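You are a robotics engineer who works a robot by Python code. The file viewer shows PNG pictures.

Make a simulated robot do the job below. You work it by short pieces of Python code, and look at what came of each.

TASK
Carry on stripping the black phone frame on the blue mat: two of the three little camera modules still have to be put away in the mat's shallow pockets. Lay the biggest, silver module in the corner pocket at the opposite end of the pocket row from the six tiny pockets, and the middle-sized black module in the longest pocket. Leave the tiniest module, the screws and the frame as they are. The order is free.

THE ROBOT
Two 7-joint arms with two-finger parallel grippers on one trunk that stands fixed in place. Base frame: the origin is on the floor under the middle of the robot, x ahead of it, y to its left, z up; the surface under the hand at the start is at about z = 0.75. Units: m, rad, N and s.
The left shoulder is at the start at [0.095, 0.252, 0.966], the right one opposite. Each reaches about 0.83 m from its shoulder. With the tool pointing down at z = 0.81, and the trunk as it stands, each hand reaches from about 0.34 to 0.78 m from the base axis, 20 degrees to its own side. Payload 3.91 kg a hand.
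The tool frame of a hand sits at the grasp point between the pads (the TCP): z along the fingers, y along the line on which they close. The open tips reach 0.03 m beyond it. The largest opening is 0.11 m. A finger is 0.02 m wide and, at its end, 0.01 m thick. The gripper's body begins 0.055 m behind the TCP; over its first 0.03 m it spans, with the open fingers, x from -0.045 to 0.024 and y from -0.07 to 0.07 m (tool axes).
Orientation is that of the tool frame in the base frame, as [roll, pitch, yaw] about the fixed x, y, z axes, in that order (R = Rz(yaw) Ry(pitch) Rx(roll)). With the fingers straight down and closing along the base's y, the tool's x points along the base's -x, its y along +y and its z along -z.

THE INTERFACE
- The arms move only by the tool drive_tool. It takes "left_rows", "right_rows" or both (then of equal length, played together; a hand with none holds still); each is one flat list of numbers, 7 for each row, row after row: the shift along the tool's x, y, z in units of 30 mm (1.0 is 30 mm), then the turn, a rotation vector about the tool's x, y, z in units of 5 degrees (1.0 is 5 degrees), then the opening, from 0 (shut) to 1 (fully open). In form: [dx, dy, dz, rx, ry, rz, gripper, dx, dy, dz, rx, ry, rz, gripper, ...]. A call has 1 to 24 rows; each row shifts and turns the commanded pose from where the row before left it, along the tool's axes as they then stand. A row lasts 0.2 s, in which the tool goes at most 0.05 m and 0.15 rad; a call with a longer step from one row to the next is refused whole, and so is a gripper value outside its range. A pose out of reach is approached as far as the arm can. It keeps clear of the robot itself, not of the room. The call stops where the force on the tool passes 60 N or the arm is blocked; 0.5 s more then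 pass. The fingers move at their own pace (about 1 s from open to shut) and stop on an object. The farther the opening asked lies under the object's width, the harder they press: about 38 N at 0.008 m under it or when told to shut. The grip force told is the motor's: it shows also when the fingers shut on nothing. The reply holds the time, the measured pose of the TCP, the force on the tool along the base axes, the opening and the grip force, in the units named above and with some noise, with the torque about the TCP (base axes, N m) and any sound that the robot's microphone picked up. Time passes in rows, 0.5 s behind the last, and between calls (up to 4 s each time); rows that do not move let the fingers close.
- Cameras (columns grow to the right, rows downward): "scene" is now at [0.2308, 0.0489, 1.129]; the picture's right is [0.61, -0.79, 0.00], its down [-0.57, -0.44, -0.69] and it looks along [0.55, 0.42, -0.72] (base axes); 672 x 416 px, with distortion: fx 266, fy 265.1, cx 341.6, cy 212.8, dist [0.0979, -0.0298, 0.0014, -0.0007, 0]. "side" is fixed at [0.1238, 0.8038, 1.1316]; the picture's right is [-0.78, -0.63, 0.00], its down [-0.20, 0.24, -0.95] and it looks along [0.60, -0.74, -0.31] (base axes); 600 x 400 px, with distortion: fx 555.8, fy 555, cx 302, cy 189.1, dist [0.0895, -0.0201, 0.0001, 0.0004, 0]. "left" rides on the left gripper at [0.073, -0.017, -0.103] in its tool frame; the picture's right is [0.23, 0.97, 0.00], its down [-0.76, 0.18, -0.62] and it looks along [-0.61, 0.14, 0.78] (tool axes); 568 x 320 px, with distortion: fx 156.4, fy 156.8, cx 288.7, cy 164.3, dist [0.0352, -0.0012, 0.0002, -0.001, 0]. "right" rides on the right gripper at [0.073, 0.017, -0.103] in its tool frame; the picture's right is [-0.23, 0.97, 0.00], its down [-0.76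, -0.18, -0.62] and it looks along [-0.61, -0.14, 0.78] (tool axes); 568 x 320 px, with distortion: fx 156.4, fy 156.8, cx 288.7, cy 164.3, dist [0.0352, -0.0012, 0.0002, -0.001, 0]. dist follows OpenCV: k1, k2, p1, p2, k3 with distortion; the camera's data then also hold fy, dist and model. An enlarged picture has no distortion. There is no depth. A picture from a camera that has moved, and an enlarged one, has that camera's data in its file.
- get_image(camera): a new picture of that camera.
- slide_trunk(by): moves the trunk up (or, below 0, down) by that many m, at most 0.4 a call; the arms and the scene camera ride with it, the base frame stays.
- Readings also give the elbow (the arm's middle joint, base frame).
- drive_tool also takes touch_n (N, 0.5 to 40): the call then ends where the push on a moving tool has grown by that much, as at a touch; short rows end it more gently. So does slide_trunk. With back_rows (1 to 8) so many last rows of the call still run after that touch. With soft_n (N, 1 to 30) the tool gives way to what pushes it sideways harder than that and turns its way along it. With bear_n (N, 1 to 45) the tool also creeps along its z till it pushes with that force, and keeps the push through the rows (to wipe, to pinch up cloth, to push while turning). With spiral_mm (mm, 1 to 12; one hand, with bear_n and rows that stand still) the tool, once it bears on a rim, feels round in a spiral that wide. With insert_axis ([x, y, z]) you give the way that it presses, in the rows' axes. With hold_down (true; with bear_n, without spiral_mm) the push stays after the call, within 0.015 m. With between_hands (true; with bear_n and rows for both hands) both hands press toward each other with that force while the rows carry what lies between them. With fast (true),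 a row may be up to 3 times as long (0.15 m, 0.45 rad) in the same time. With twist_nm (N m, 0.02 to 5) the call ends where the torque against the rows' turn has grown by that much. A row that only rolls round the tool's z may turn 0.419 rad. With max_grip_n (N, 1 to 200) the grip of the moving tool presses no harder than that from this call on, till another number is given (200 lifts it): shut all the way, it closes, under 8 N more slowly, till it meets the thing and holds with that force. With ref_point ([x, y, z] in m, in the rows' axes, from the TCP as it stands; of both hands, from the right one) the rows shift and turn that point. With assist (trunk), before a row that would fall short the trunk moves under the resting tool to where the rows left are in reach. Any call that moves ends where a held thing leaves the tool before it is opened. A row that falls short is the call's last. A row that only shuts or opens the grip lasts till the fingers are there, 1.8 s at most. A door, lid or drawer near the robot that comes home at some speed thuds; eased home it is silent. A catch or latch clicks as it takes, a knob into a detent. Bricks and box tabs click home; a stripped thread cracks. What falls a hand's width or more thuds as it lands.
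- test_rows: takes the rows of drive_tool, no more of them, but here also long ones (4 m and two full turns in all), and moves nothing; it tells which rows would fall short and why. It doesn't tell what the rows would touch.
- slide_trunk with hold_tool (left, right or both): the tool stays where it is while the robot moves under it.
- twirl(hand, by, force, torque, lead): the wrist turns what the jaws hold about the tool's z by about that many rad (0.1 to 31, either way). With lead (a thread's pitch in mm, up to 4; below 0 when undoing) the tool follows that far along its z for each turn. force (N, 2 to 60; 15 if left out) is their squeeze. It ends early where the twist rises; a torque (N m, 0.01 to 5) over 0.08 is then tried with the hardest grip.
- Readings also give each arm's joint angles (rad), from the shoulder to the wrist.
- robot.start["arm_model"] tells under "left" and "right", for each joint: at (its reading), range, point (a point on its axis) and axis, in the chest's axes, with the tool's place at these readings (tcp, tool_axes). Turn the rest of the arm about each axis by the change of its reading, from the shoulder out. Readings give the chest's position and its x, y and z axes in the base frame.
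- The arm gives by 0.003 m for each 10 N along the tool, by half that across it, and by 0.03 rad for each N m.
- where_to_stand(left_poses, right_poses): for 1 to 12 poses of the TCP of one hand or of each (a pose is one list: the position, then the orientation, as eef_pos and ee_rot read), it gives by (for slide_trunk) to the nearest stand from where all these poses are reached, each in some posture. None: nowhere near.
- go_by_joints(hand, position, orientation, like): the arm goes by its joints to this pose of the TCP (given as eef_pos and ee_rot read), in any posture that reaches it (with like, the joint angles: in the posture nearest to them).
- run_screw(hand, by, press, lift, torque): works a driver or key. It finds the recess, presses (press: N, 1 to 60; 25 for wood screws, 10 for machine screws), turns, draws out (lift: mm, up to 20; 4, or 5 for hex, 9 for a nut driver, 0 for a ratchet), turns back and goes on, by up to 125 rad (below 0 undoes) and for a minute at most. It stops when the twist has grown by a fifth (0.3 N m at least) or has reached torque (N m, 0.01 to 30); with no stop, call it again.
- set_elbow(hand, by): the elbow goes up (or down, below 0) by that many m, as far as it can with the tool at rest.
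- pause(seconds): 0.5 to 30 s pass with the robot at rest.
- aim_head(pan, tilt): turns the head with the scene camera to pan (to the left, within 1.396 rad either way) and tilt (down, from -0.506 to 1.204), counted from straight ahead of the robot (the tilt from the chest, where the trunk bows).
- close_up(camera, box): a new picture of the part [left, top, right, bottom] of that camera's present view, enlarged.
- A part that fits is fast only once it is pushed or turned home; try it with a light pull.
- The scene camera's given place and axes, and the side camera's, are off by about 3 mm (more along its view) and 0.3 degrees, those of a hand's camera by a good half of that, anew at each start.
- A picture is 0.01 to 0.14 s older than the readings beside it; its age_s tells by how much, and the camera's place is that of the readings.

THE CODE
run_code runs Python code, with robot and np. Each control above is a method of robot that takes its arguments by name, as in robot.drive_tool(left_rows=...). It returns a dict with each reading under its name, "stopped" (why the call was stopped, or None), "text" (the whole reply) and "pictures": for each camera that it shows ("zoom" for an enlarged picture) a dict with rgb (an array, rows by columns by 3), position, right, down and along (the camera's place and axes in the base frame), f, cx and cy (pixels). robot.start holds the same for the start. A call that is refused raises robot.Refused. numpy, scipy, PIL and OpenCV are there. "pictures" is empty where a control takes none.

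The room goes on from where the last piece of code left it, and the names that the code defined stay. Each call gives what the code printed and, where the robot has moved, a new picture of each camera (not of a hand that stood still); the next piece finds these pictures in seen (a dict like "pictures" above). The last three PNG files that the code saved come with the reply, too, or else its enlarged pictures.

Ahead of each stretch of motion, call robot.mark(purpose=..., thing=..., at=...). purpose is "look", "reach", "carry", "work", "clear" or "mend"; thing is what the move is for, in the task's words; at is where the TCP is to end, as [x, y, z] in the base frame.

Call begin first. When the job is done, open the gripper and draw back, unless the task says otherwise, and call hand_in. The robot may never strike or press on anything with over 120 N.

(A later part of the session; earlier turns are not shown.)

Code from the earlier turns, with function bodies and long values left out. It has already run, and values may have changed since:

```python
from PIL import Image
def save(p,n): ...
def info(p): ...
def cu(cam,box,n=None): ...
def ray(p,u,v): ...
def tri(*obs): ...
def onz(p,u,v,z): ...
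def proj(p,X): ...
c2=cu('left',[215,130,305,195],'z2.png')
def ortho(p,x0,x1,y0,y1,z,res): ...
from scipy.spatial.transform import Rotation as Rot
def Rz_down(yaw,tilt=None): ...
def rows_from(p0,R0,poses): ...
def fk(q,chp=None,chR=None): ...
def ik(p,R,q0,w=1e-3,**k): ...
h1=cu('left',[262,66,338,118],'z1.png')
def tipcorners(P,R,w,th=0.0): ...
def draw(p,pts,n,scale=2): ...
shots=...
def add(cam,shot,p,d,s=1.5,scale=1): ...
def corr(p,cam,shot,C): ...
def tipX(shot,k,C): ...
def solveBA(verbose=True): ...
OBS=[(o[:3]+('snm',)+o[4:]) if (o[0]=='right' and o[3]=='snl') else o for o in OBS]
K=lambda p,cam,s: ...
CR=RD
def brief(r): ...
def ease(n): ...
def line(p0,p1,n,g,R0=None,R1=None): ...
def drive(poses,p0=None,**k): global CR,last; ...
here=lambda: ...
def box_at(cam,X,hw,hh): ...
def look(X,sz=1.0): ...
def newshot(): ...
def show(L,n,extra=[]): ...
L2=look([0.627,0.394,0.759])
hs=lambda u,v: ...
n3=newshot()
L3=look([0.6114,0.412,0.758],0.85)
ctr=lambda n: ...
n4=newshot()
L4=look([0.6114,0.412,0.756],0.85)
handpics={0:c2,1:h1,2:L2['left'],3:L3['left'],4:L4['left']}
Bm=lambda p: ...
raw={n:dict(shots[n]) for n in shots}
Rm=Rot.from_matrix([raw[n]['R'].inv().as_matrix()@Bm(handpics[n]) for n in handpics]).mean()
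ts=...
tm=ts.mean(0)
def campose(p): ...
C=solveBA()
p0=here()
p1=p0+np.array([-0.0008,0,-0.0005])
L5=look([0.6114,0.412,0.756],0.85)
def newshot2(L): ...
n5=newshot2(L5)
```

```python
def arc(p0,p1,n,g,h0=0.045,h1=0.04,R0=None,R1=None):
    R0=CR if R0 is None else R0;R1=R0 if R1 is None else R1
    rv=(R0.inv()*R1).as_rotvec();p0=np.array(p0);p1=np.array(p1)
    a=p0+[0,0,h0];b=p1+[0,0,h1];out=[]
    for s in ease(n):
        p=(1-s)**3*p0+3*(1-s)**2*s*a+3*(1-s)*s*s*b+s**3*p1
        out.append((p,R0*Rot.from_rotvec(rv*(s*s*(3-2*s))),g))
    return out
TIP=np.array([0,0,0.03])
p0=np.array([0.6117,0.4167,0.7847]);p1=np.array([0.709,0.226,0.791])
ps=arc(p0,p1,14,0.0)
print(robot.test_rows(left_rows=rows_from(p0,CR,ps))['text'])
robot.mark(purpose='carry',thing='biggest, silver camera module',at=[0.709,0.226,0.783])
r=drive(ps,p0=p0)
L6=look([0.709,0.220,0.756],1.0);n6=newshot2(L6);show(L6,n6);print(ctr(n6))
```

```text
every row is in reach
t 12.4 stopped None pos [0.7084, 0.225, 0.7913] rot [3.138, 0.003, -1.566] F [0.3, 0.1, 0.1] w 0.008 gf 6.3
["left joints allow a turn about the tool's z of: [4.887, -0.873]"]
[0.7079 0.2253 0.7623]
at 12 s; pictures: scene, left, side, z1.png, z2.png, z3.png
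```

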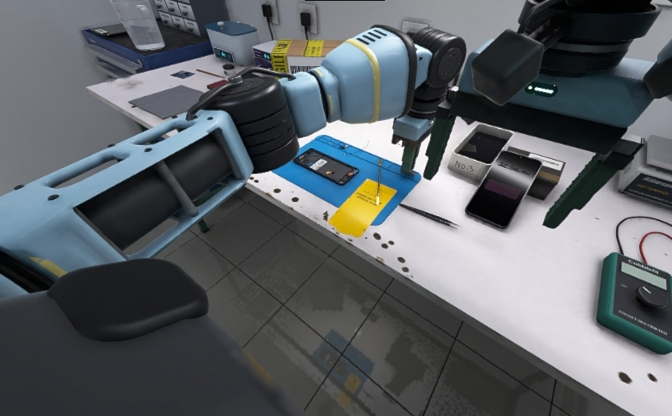

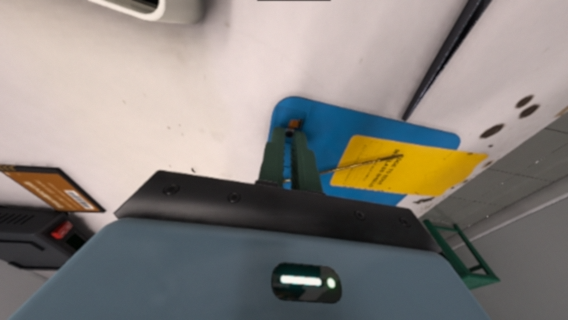

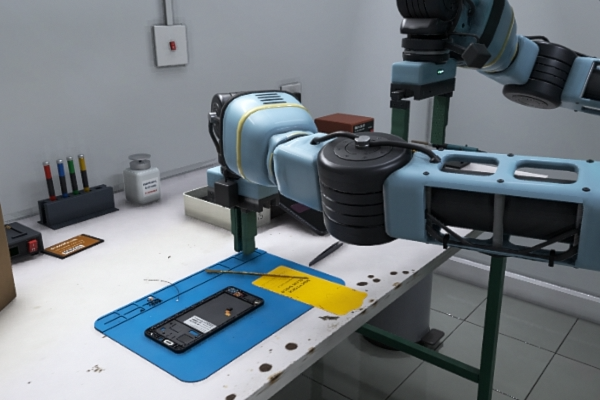

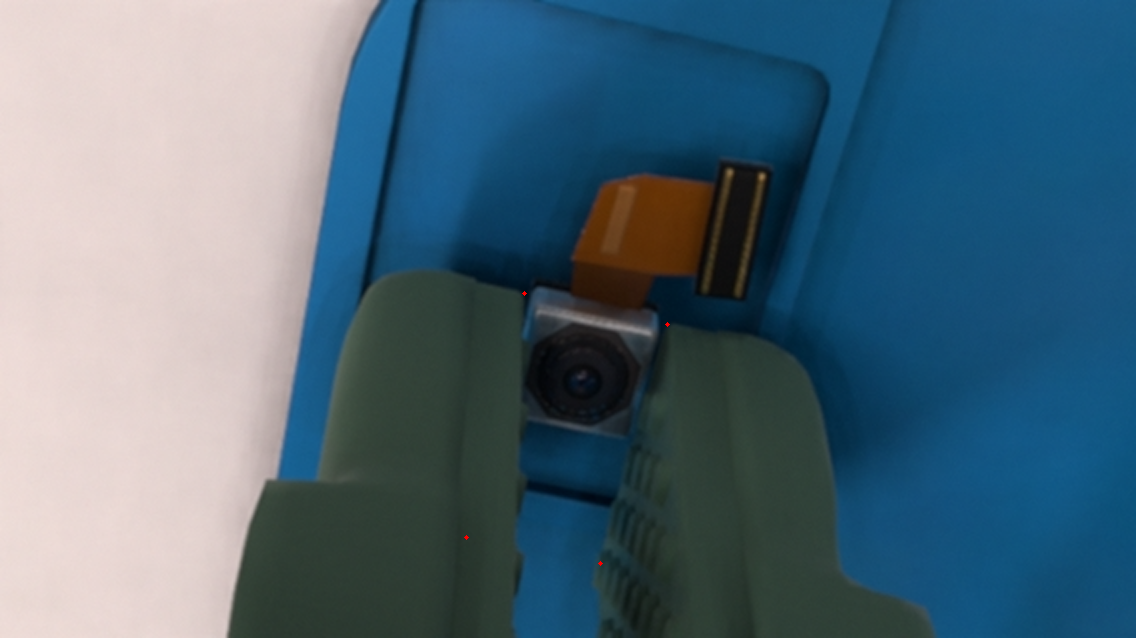

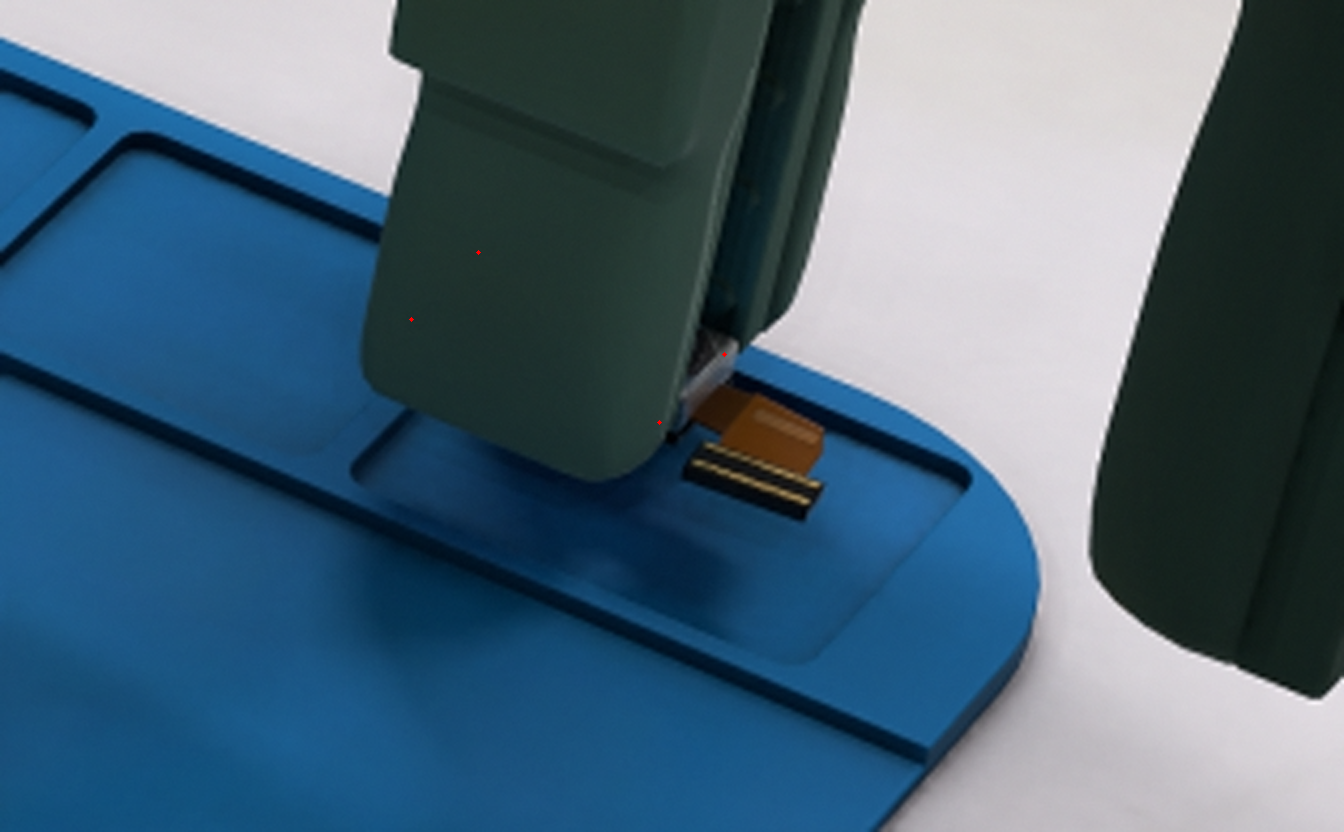

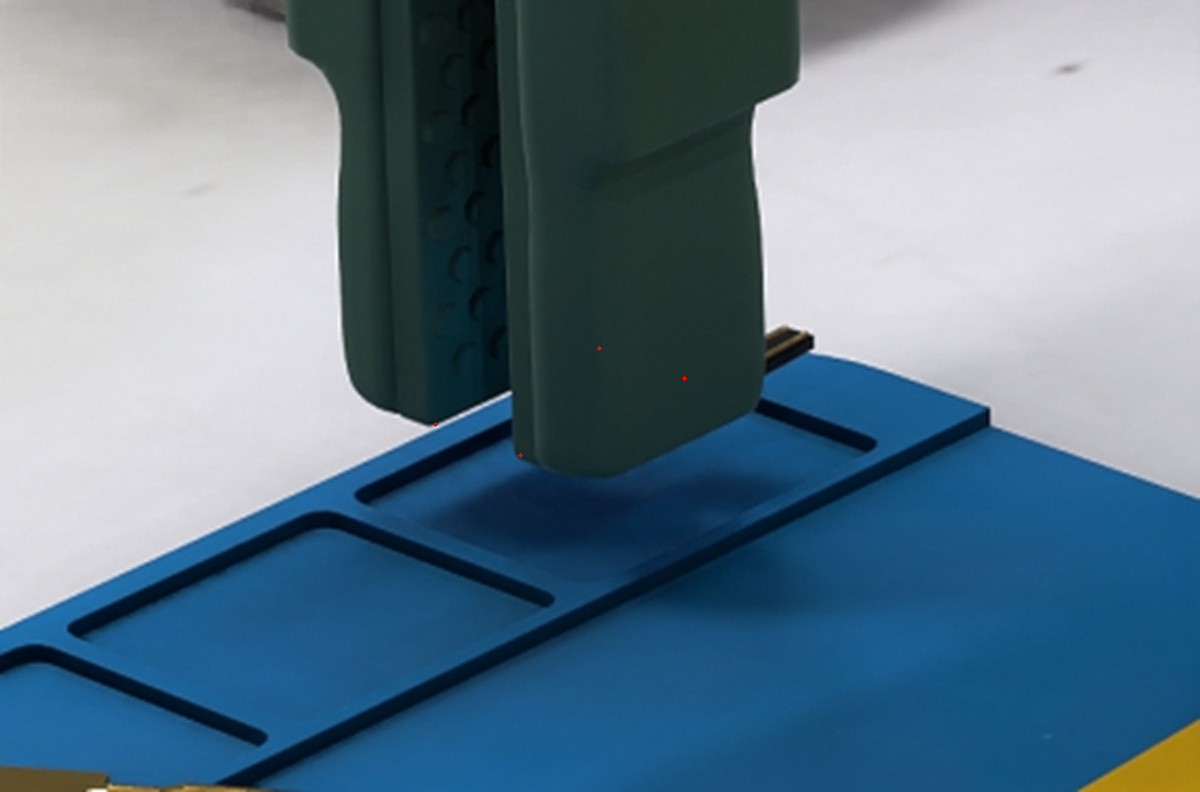

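```python
add('left',n6,L6['left'],{(1,-1):(524,292),(1,1):(668,325),'pcNR':(831,66)},2,2)
add('scene',n6,L6['scene'],{(1,-1):(742,351),'ridgeR':(924,765),'pcNR':(803,669),'pcFR':(976,474)},2.5,2)
add('side',n6,L6['side'],{(-1,-1):(432,426),(-1,1):(514,458),'ridgeR':(991,425),'pcNR':(884,441)},2.5,2)
OBS=[o for o in OBS if o[3]!='pcFR']
C=solveBA(False)
print(ctr(n6),C['X']['ridgeR'],C['X']['pcNR'])
kl=corr(L6['left'],'left',n6,C)
for uv in ((831,66),(405,100),(570,492),(790,240)): print(onz(kl,*hs(*uv),0.7528))
Image.fromarray(ortho(kl,0.685,0.73,0.19,0.245,0.7528,0.0001)).save('z1.png')
```

```text
[0.7081 0.2252 0.7623] [0.6937 0.1893 0.7516] [0.696  0.1998 0.7531]
[0.696  0.1999 0.7528]
[0.7226 0.2085 0.7528]
[0.7053 0.235  0.7528]
[0.6951 0.2121 0.7528]
at 12 s; pictures: z1.png
```

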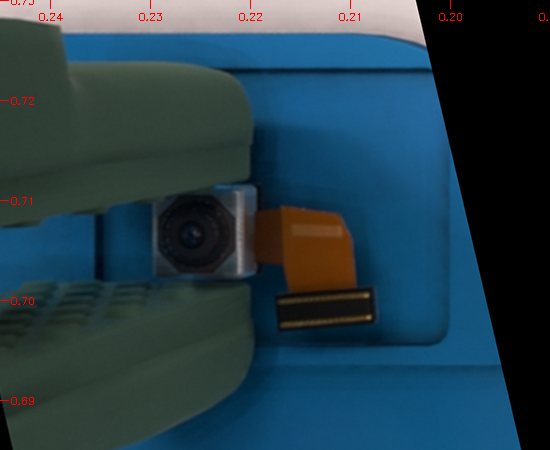

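```python
p0=here();p1=p0+np.array([0.7097,0.2265,0.7532])-ctr(n6)
r=drive(line(p0,p1,6,0.0),touch_n=2.0)
L7=look([0.709,0.220,0.754],0.9);n7=newshot2(L7);show(L7,n7);print(ctr(n7))
```

```text
t 14.3 stopped stopped in row 6 (left hand): the force on the tool changed by as much as was asked; the commanded pose now lies on the row's line, as far along as the tool got pos [0.7105, 0.2268, 0.7829] rot [3.14, 0.003, -1.566] F [0.2, -1.1, 0.4] w 0.008 gf 6.1
["left joints allow a turn about the tool's z of: [4.887, -1.047]", "stopped in row 6 (left hand): the force on the tool changed by as much as was asked; the commanded pose now lies on the row's line, as far along as the tool got"]
[0.7103 0.2276 0.754 ]
at 14 s; pictures: scene, left, side, z1.png, z2.png, z3.png
```

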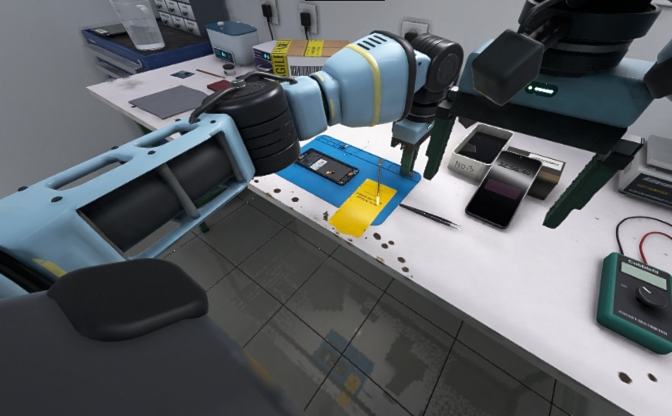

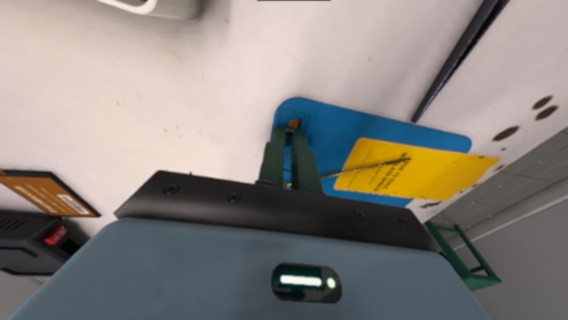

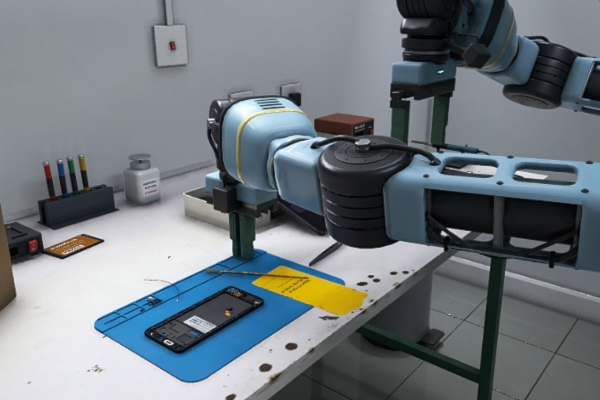

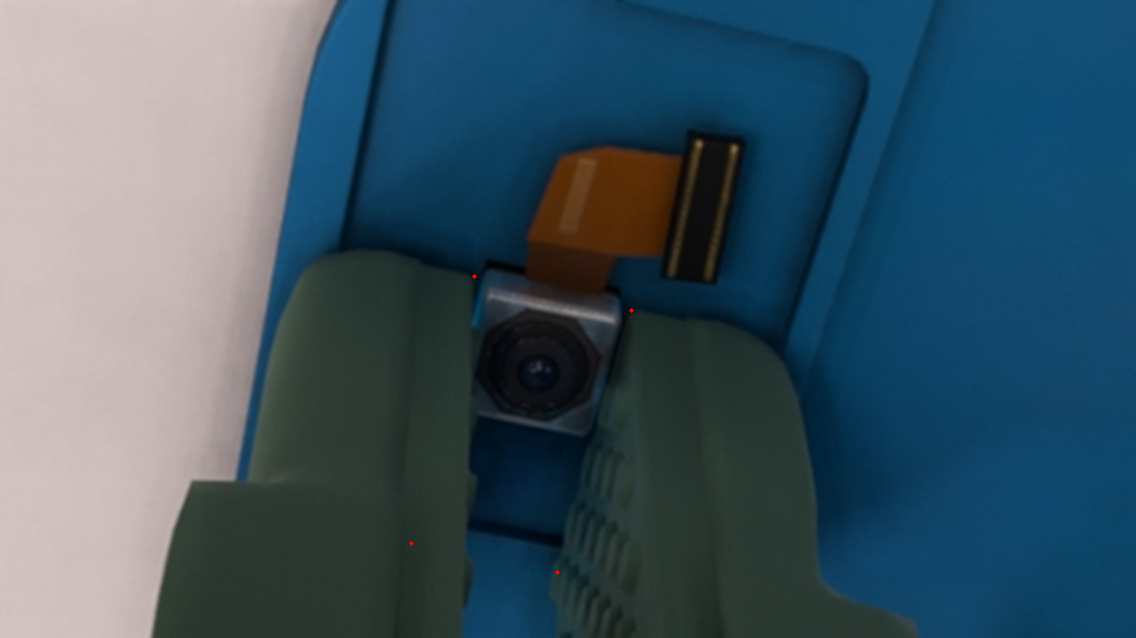

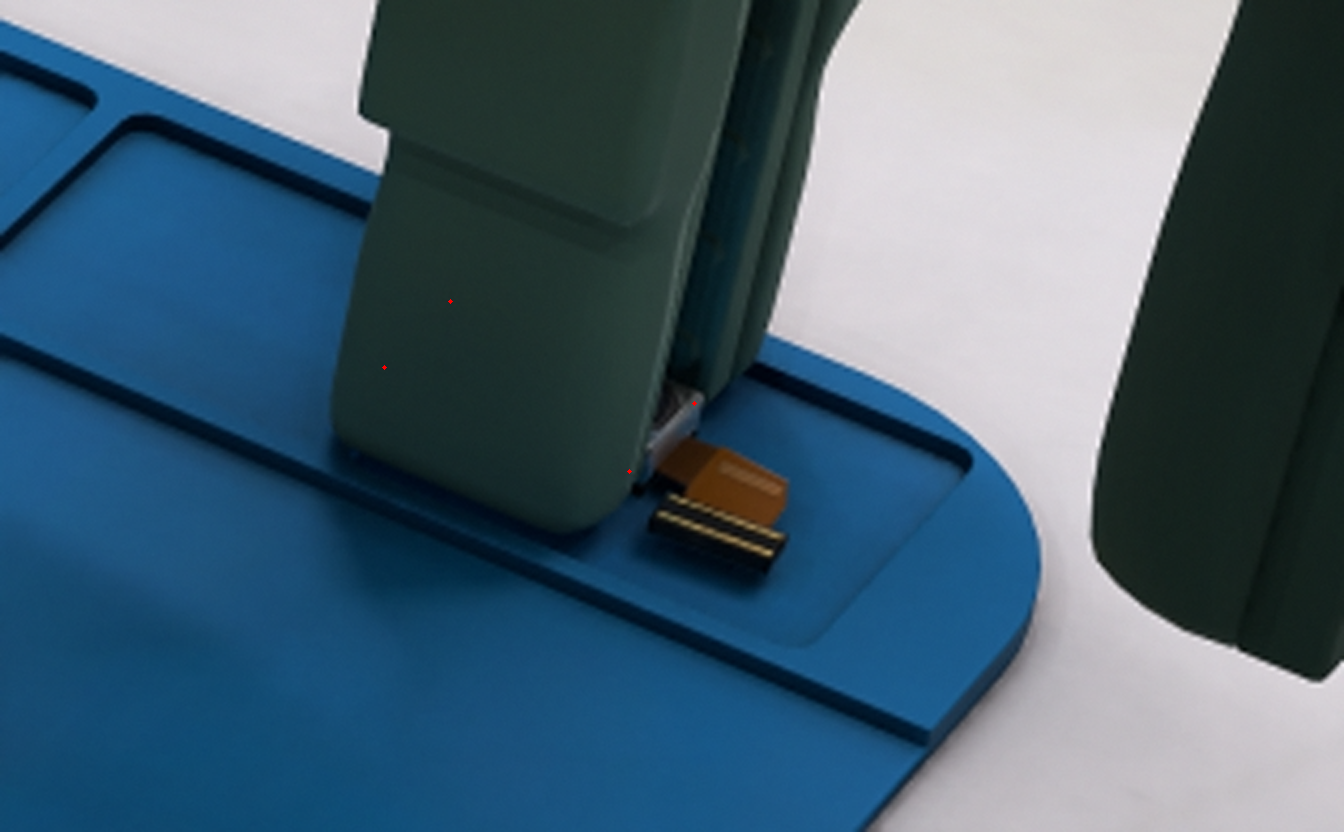

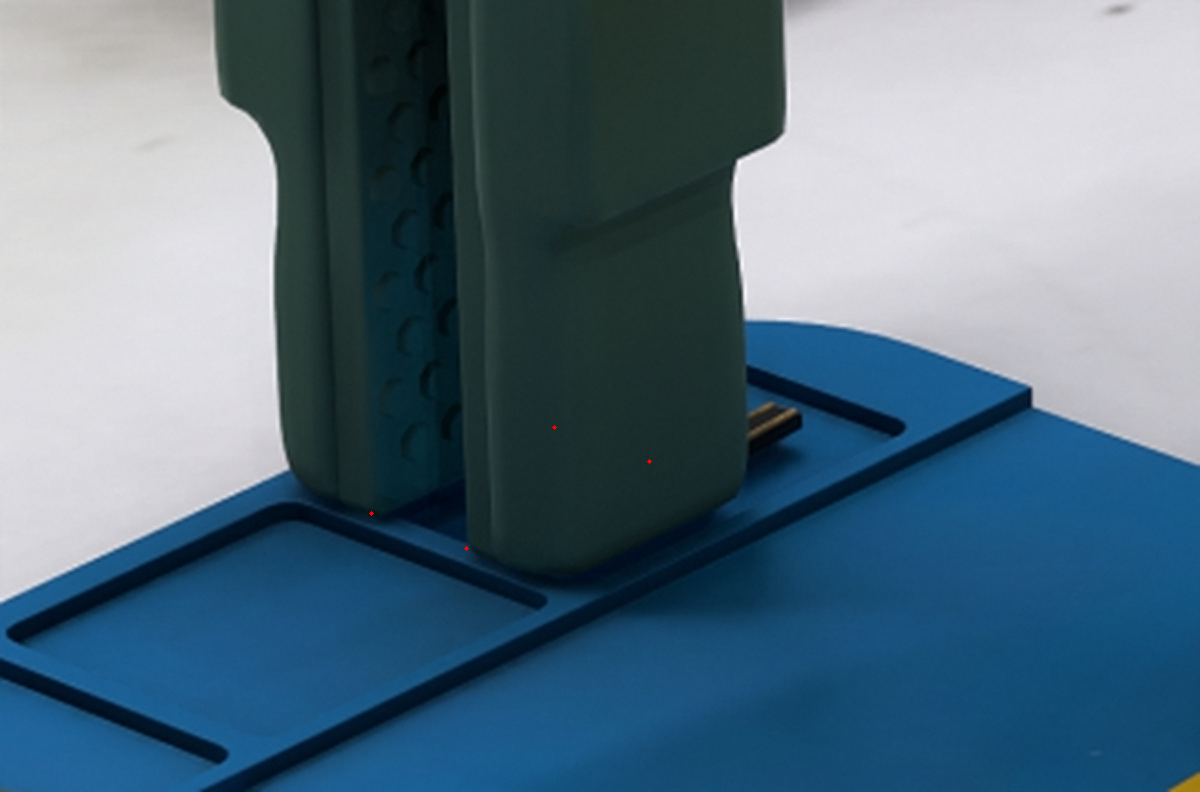

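```python
robot.mark(purpose='clear',thing='biggest, silver camera module',at=[0.710,0.227,0.80])
p0=here();G=0.112
r=drive([(p0,CR,G),(p0,CR,G)]+line(p0,p0+[0,0,0.016],4,G))
L8=look([0.709,0.220,0.754],0.9);n8=newshot2(L8);print(ctr(n8))
save(L8['left'],'z1.png');save(L8['scene'],'z2.png')
pb=robot.close_up(camera='scene',box=box_at('scene',[0.6076,0.36,0.755],18,12))['pictures']['zoom']
draw(corr(pb,'scene',n8,C),[C['X']['black']],'z3.png',1)
```

```text
t 15.9 stopped None pos [0.7117, 0.2276, 0.7995] rot [3.138, 0.003, -1.566] F [0.1, 0.0, 0.1] w 0.012 gf 0.1
["left joints allow a turn about the tool's z of: [4.887, -1.047]"]
[0.7107 0.227  0.7717]
at 16 s; pictures: scene, left, side, z1.png, z2.png, z3.png
```

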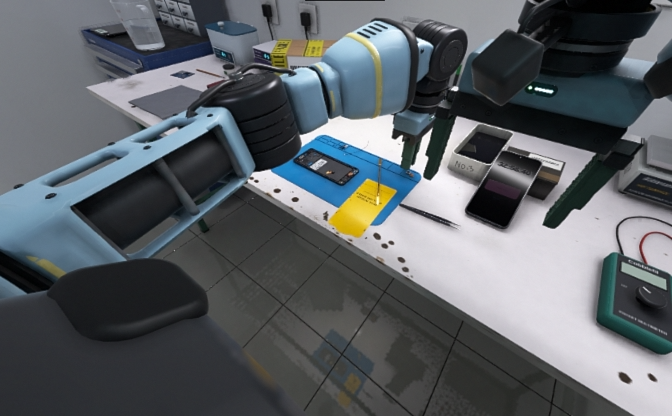

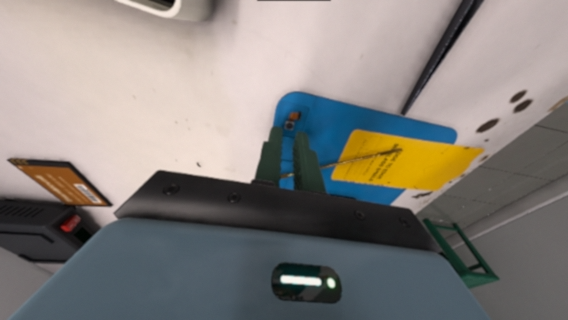

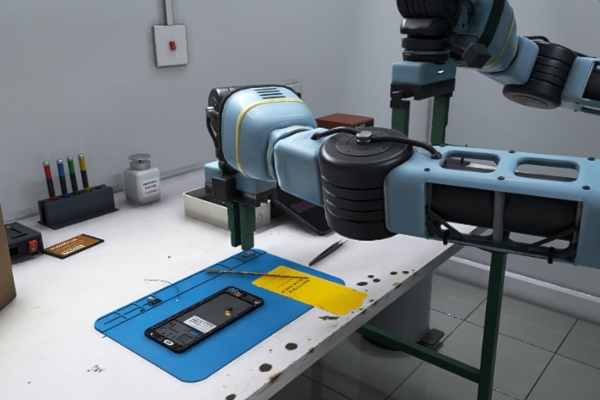

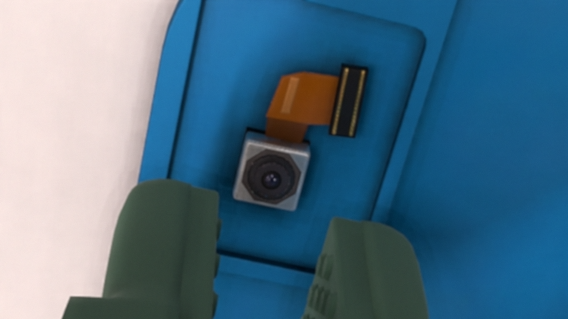

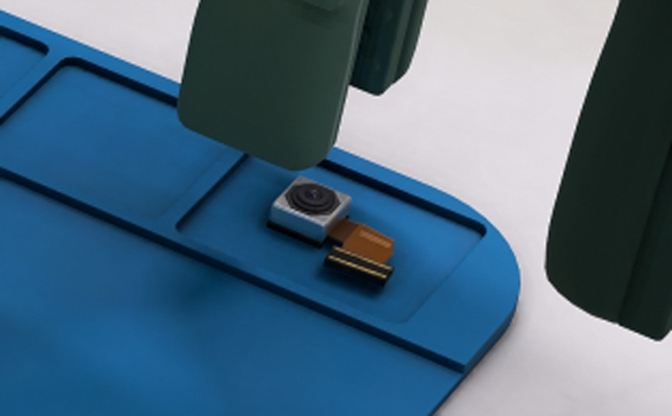

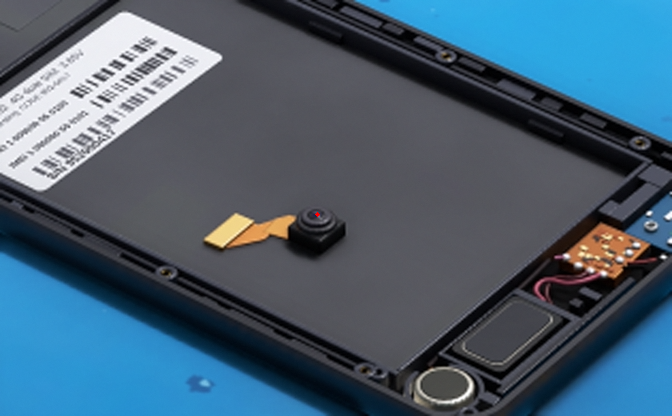

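```python
robot.mark(purpose='reach',thing='middle-sized black camera module',at=[0.6076,0.3508,0.7836])
p0=ctr(n8)+TIP;p1=np.array([0.607,0.3505,0.792])
r=drive(arc(p0,p1,11,G,0.018,0.03),p0=p0)
L9=look([0.6076,0.357,0.757],0.85);n9=newshot2(L9);show(L9,n9,[C['X']['black']]);print(ctr(n9))
```

```text
t 18.4 stopped None pos [0.6059, 0.352, 0.79] rot [3.138, 0.003, -1.566] F [0.4, -0.2, 0.1] w 0.012 gf 0.0
["left joints allow a turn about the tool's z of: [5.061, -0.873]"]
[0.6063 0.352  0.7595]
at 18 s; pictures: scene, left, side, z1.png, z2.png, z3.png
```

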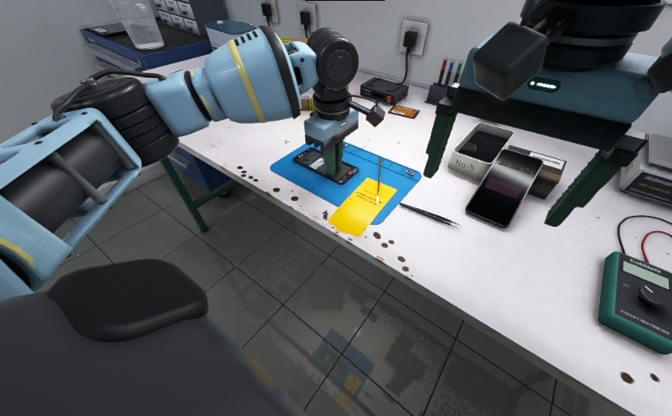

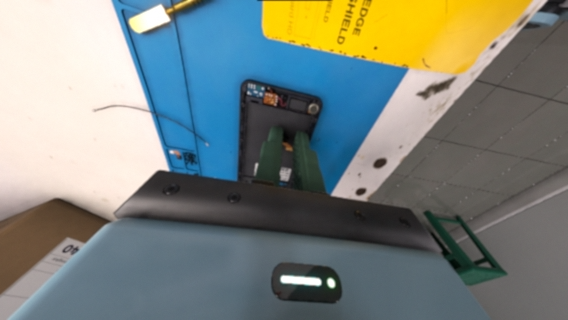

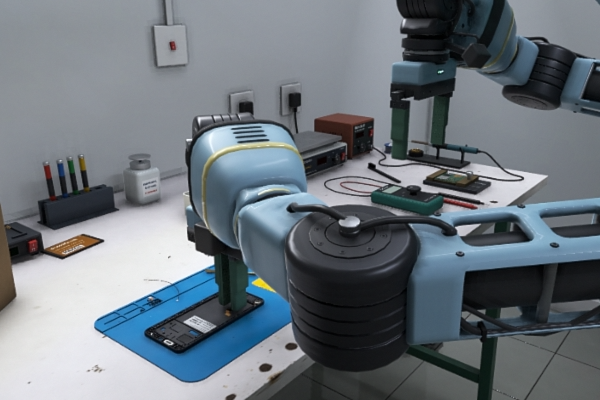

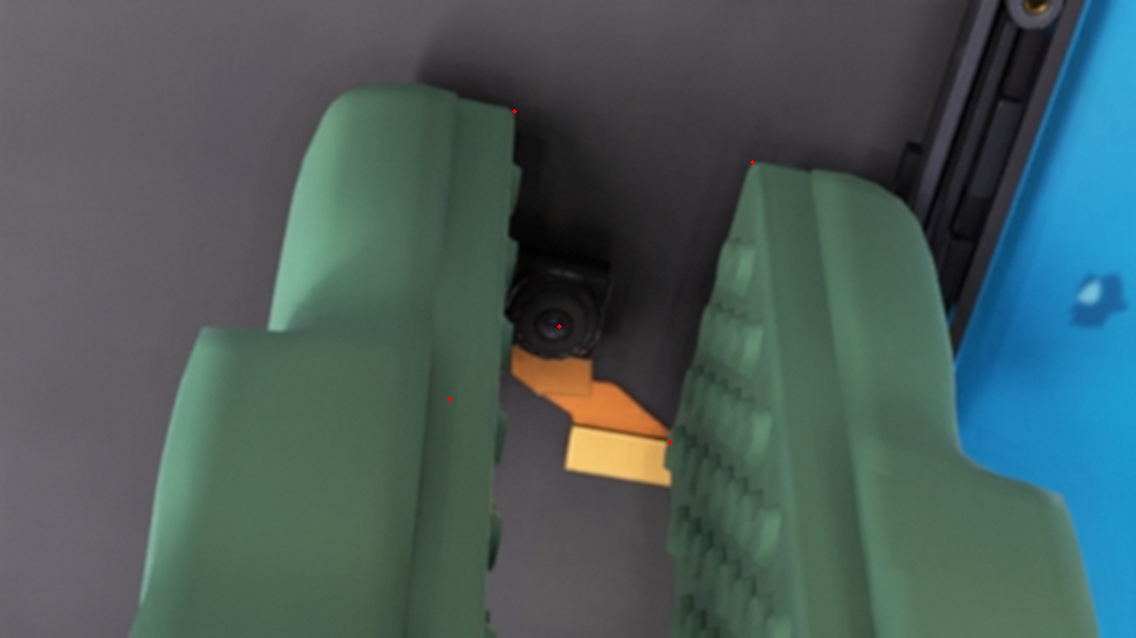

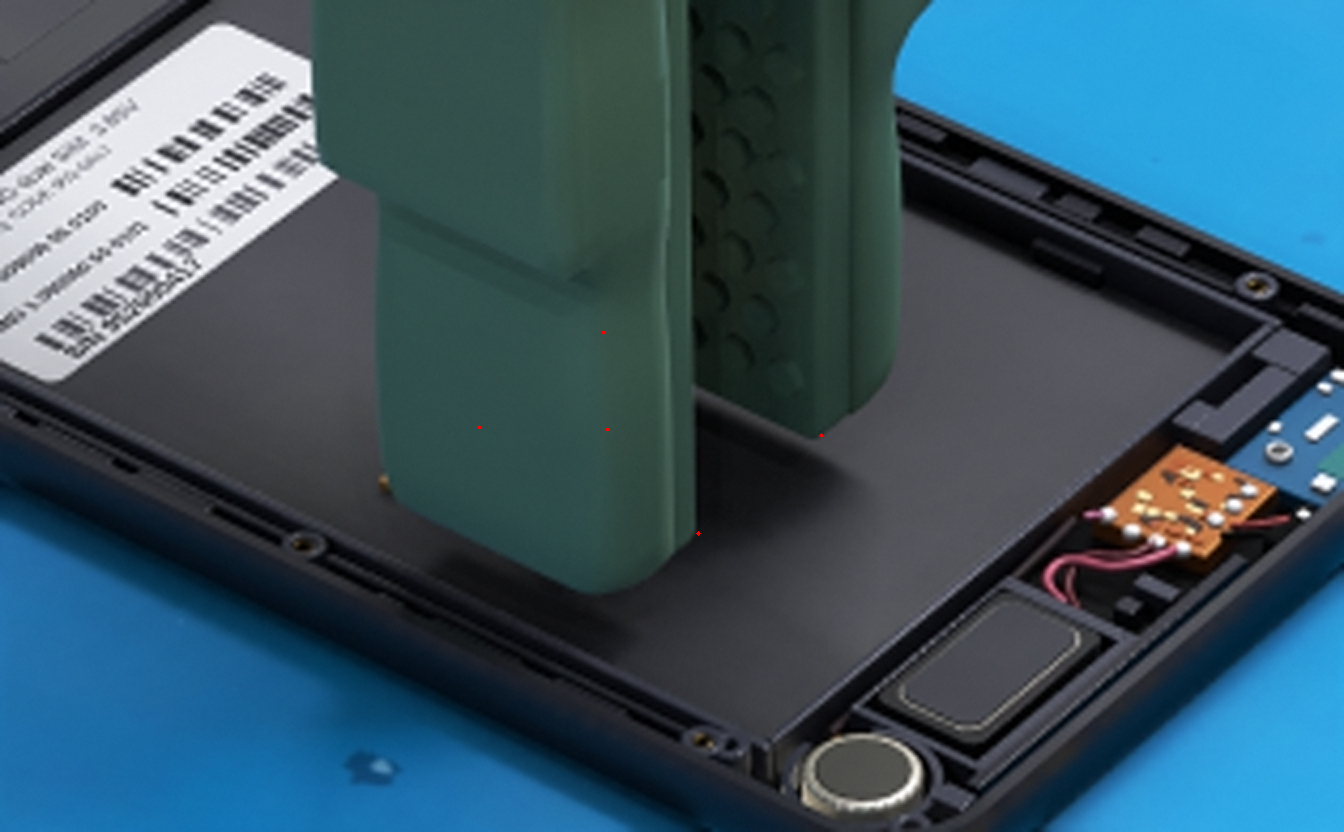

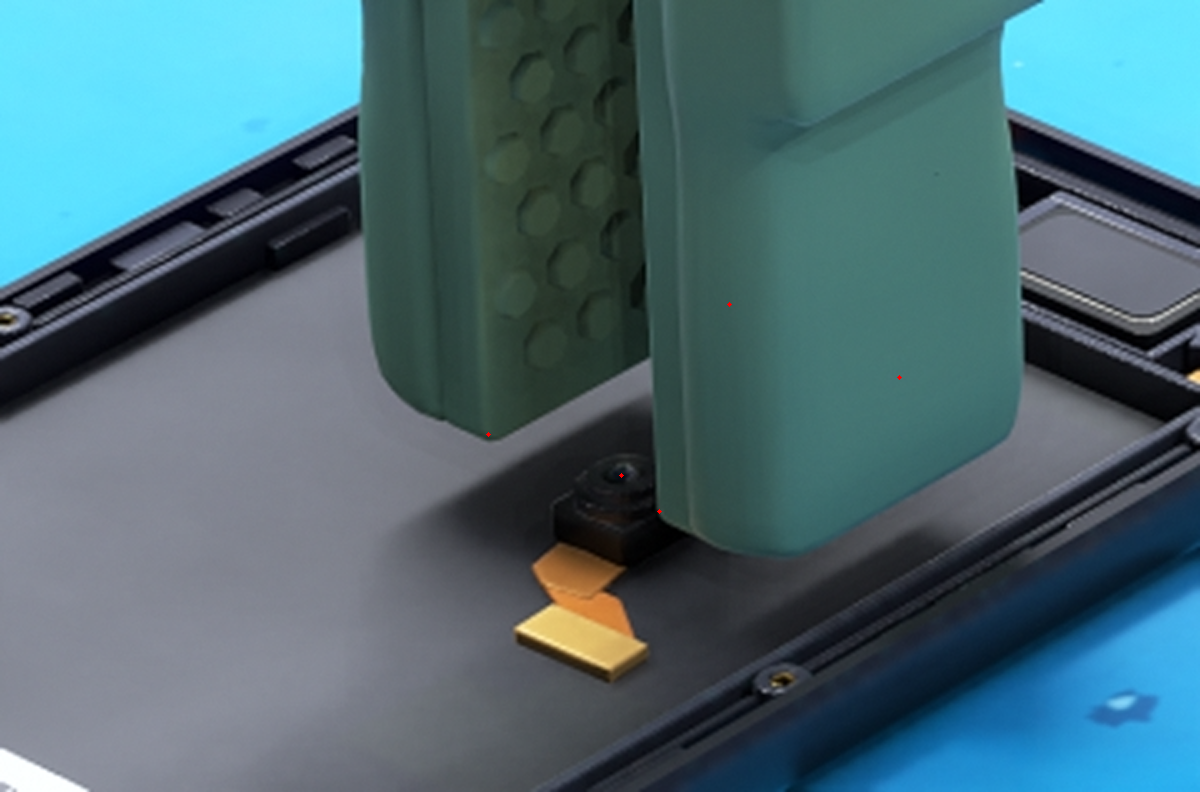

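```python
p0=here();p1=p0+np.array([0.0006,-0.0006,-0.0059])
r=drive(line(p0,p1,5,G),touch_n=2.5)
L10=look([0.6076,0.357,0.755],0.85);n10=newshot2(L10);show(L10,n10,[C['X']['black']]);print(ctr(n10))
```

```text
t 19.9 stopped None pos [0.606, 0.3509, 0.7835] rot [3.14, 0.003, -1.566] F [0.4, 0.2, 1.0] w 0.012 gf 0.1
["left joints allow a turn about the tool's z of: [5.061, -0.873]"]
[0.6076 0.3507 0.7532]
at 20 s; pictures: scene, left, side, z1.png, z2.png, z3.png
```

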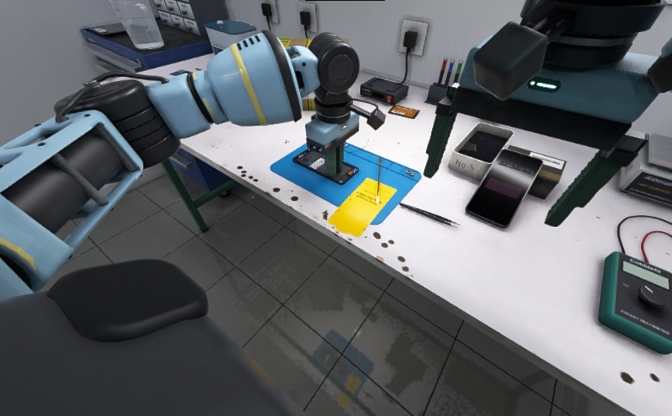

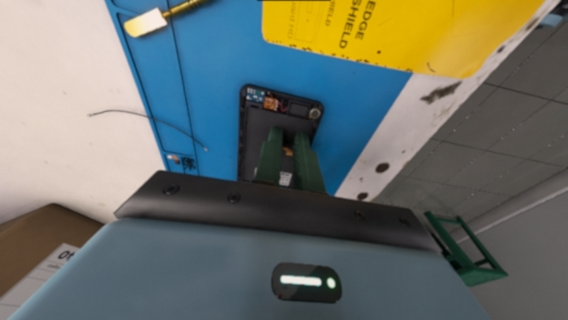

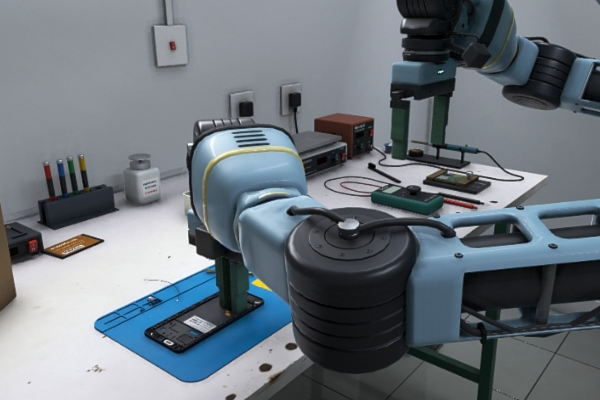

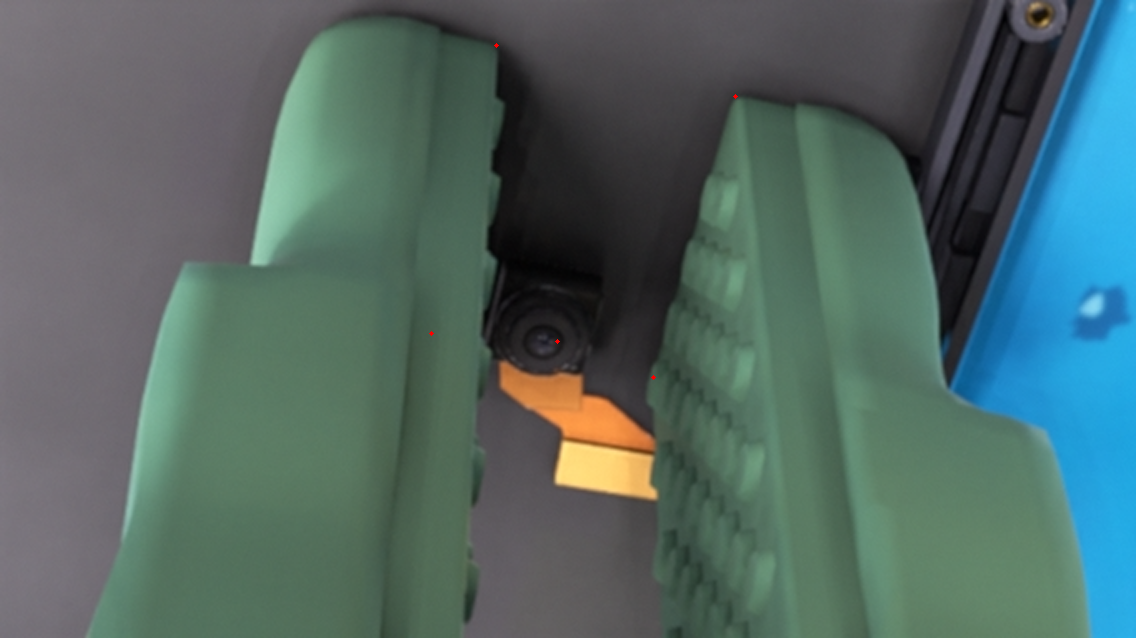

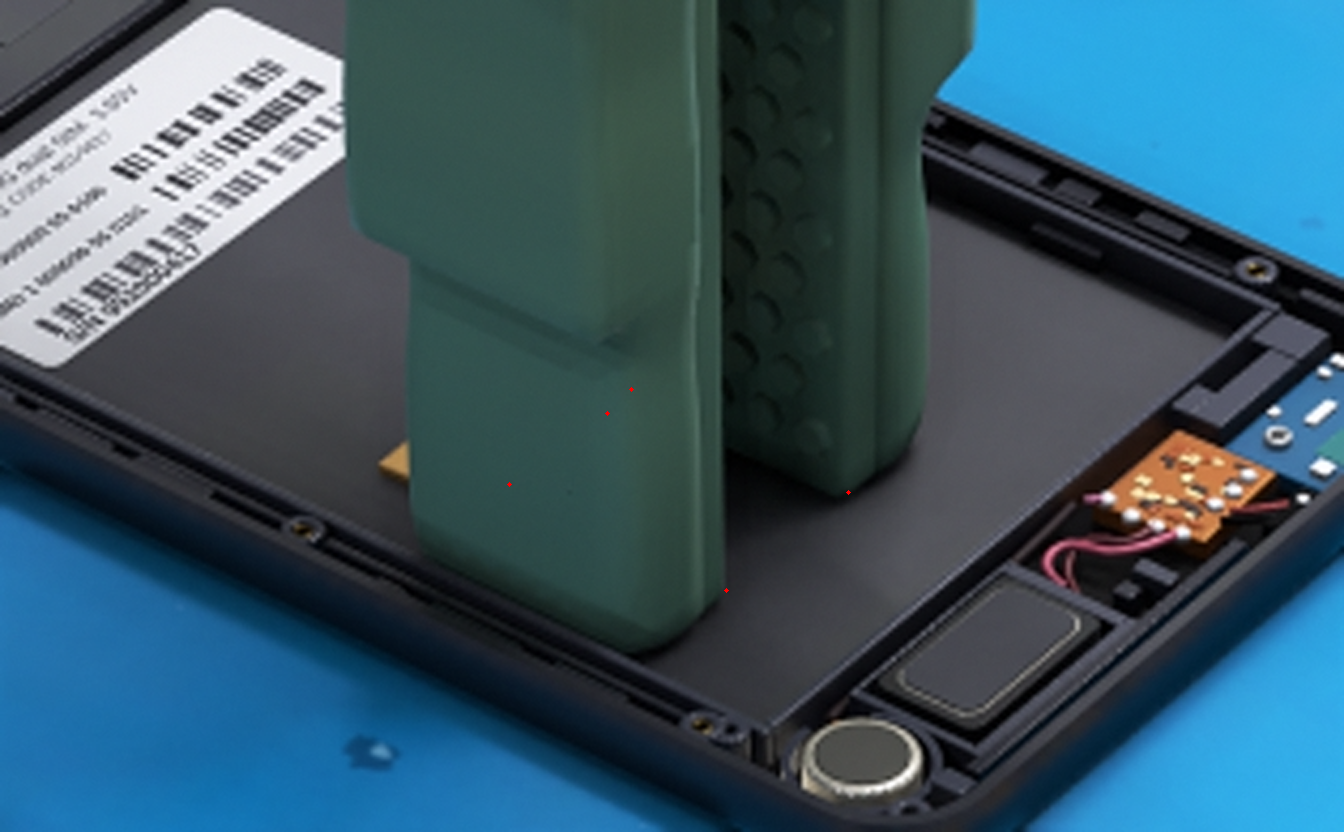

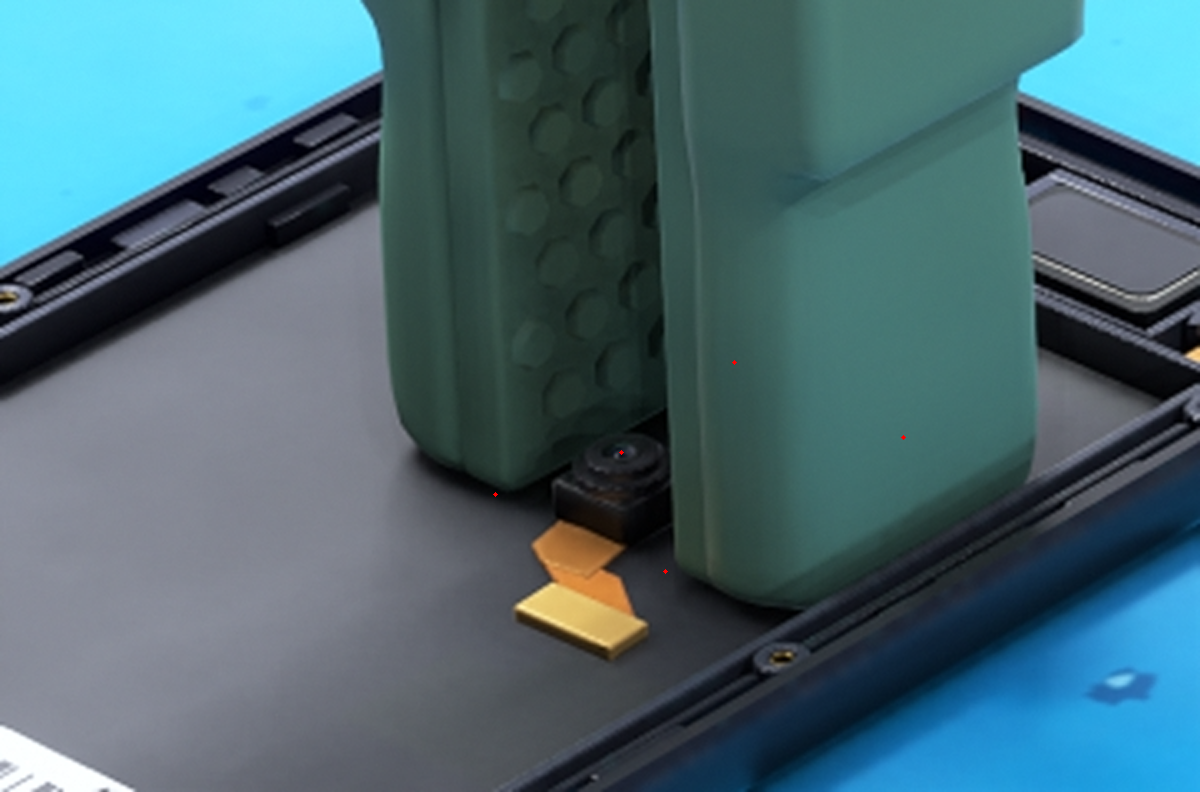

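```python
p0=here();p1=p0+np.array([0.0004,0.0005,0])
r=drive([(p1,CR,G),(p1,CR,0.0),(p1,CR,0.0)],max_grip_n=7)
L11=look([0.6076,0.357,0.755],0.85);n11=newshot2(L11);show(L11,n11,[C['X']['black']]);print(ctr(n11))
```

```text
t 21.3 stopped None pos [0.6064, 0.3509, 0.7838] rot [3.138, 0.003, -1.566] F [0.2, 0.0, 0.5] w 0.0058 gf 8.4
["left joints allow a turn about the tool's z of: [5.061, -0.873]"]
[0.608  0.3507 0.7536]
at 21 s; pictures: scene, left, side, z1.png, z2.png, z3.png
```

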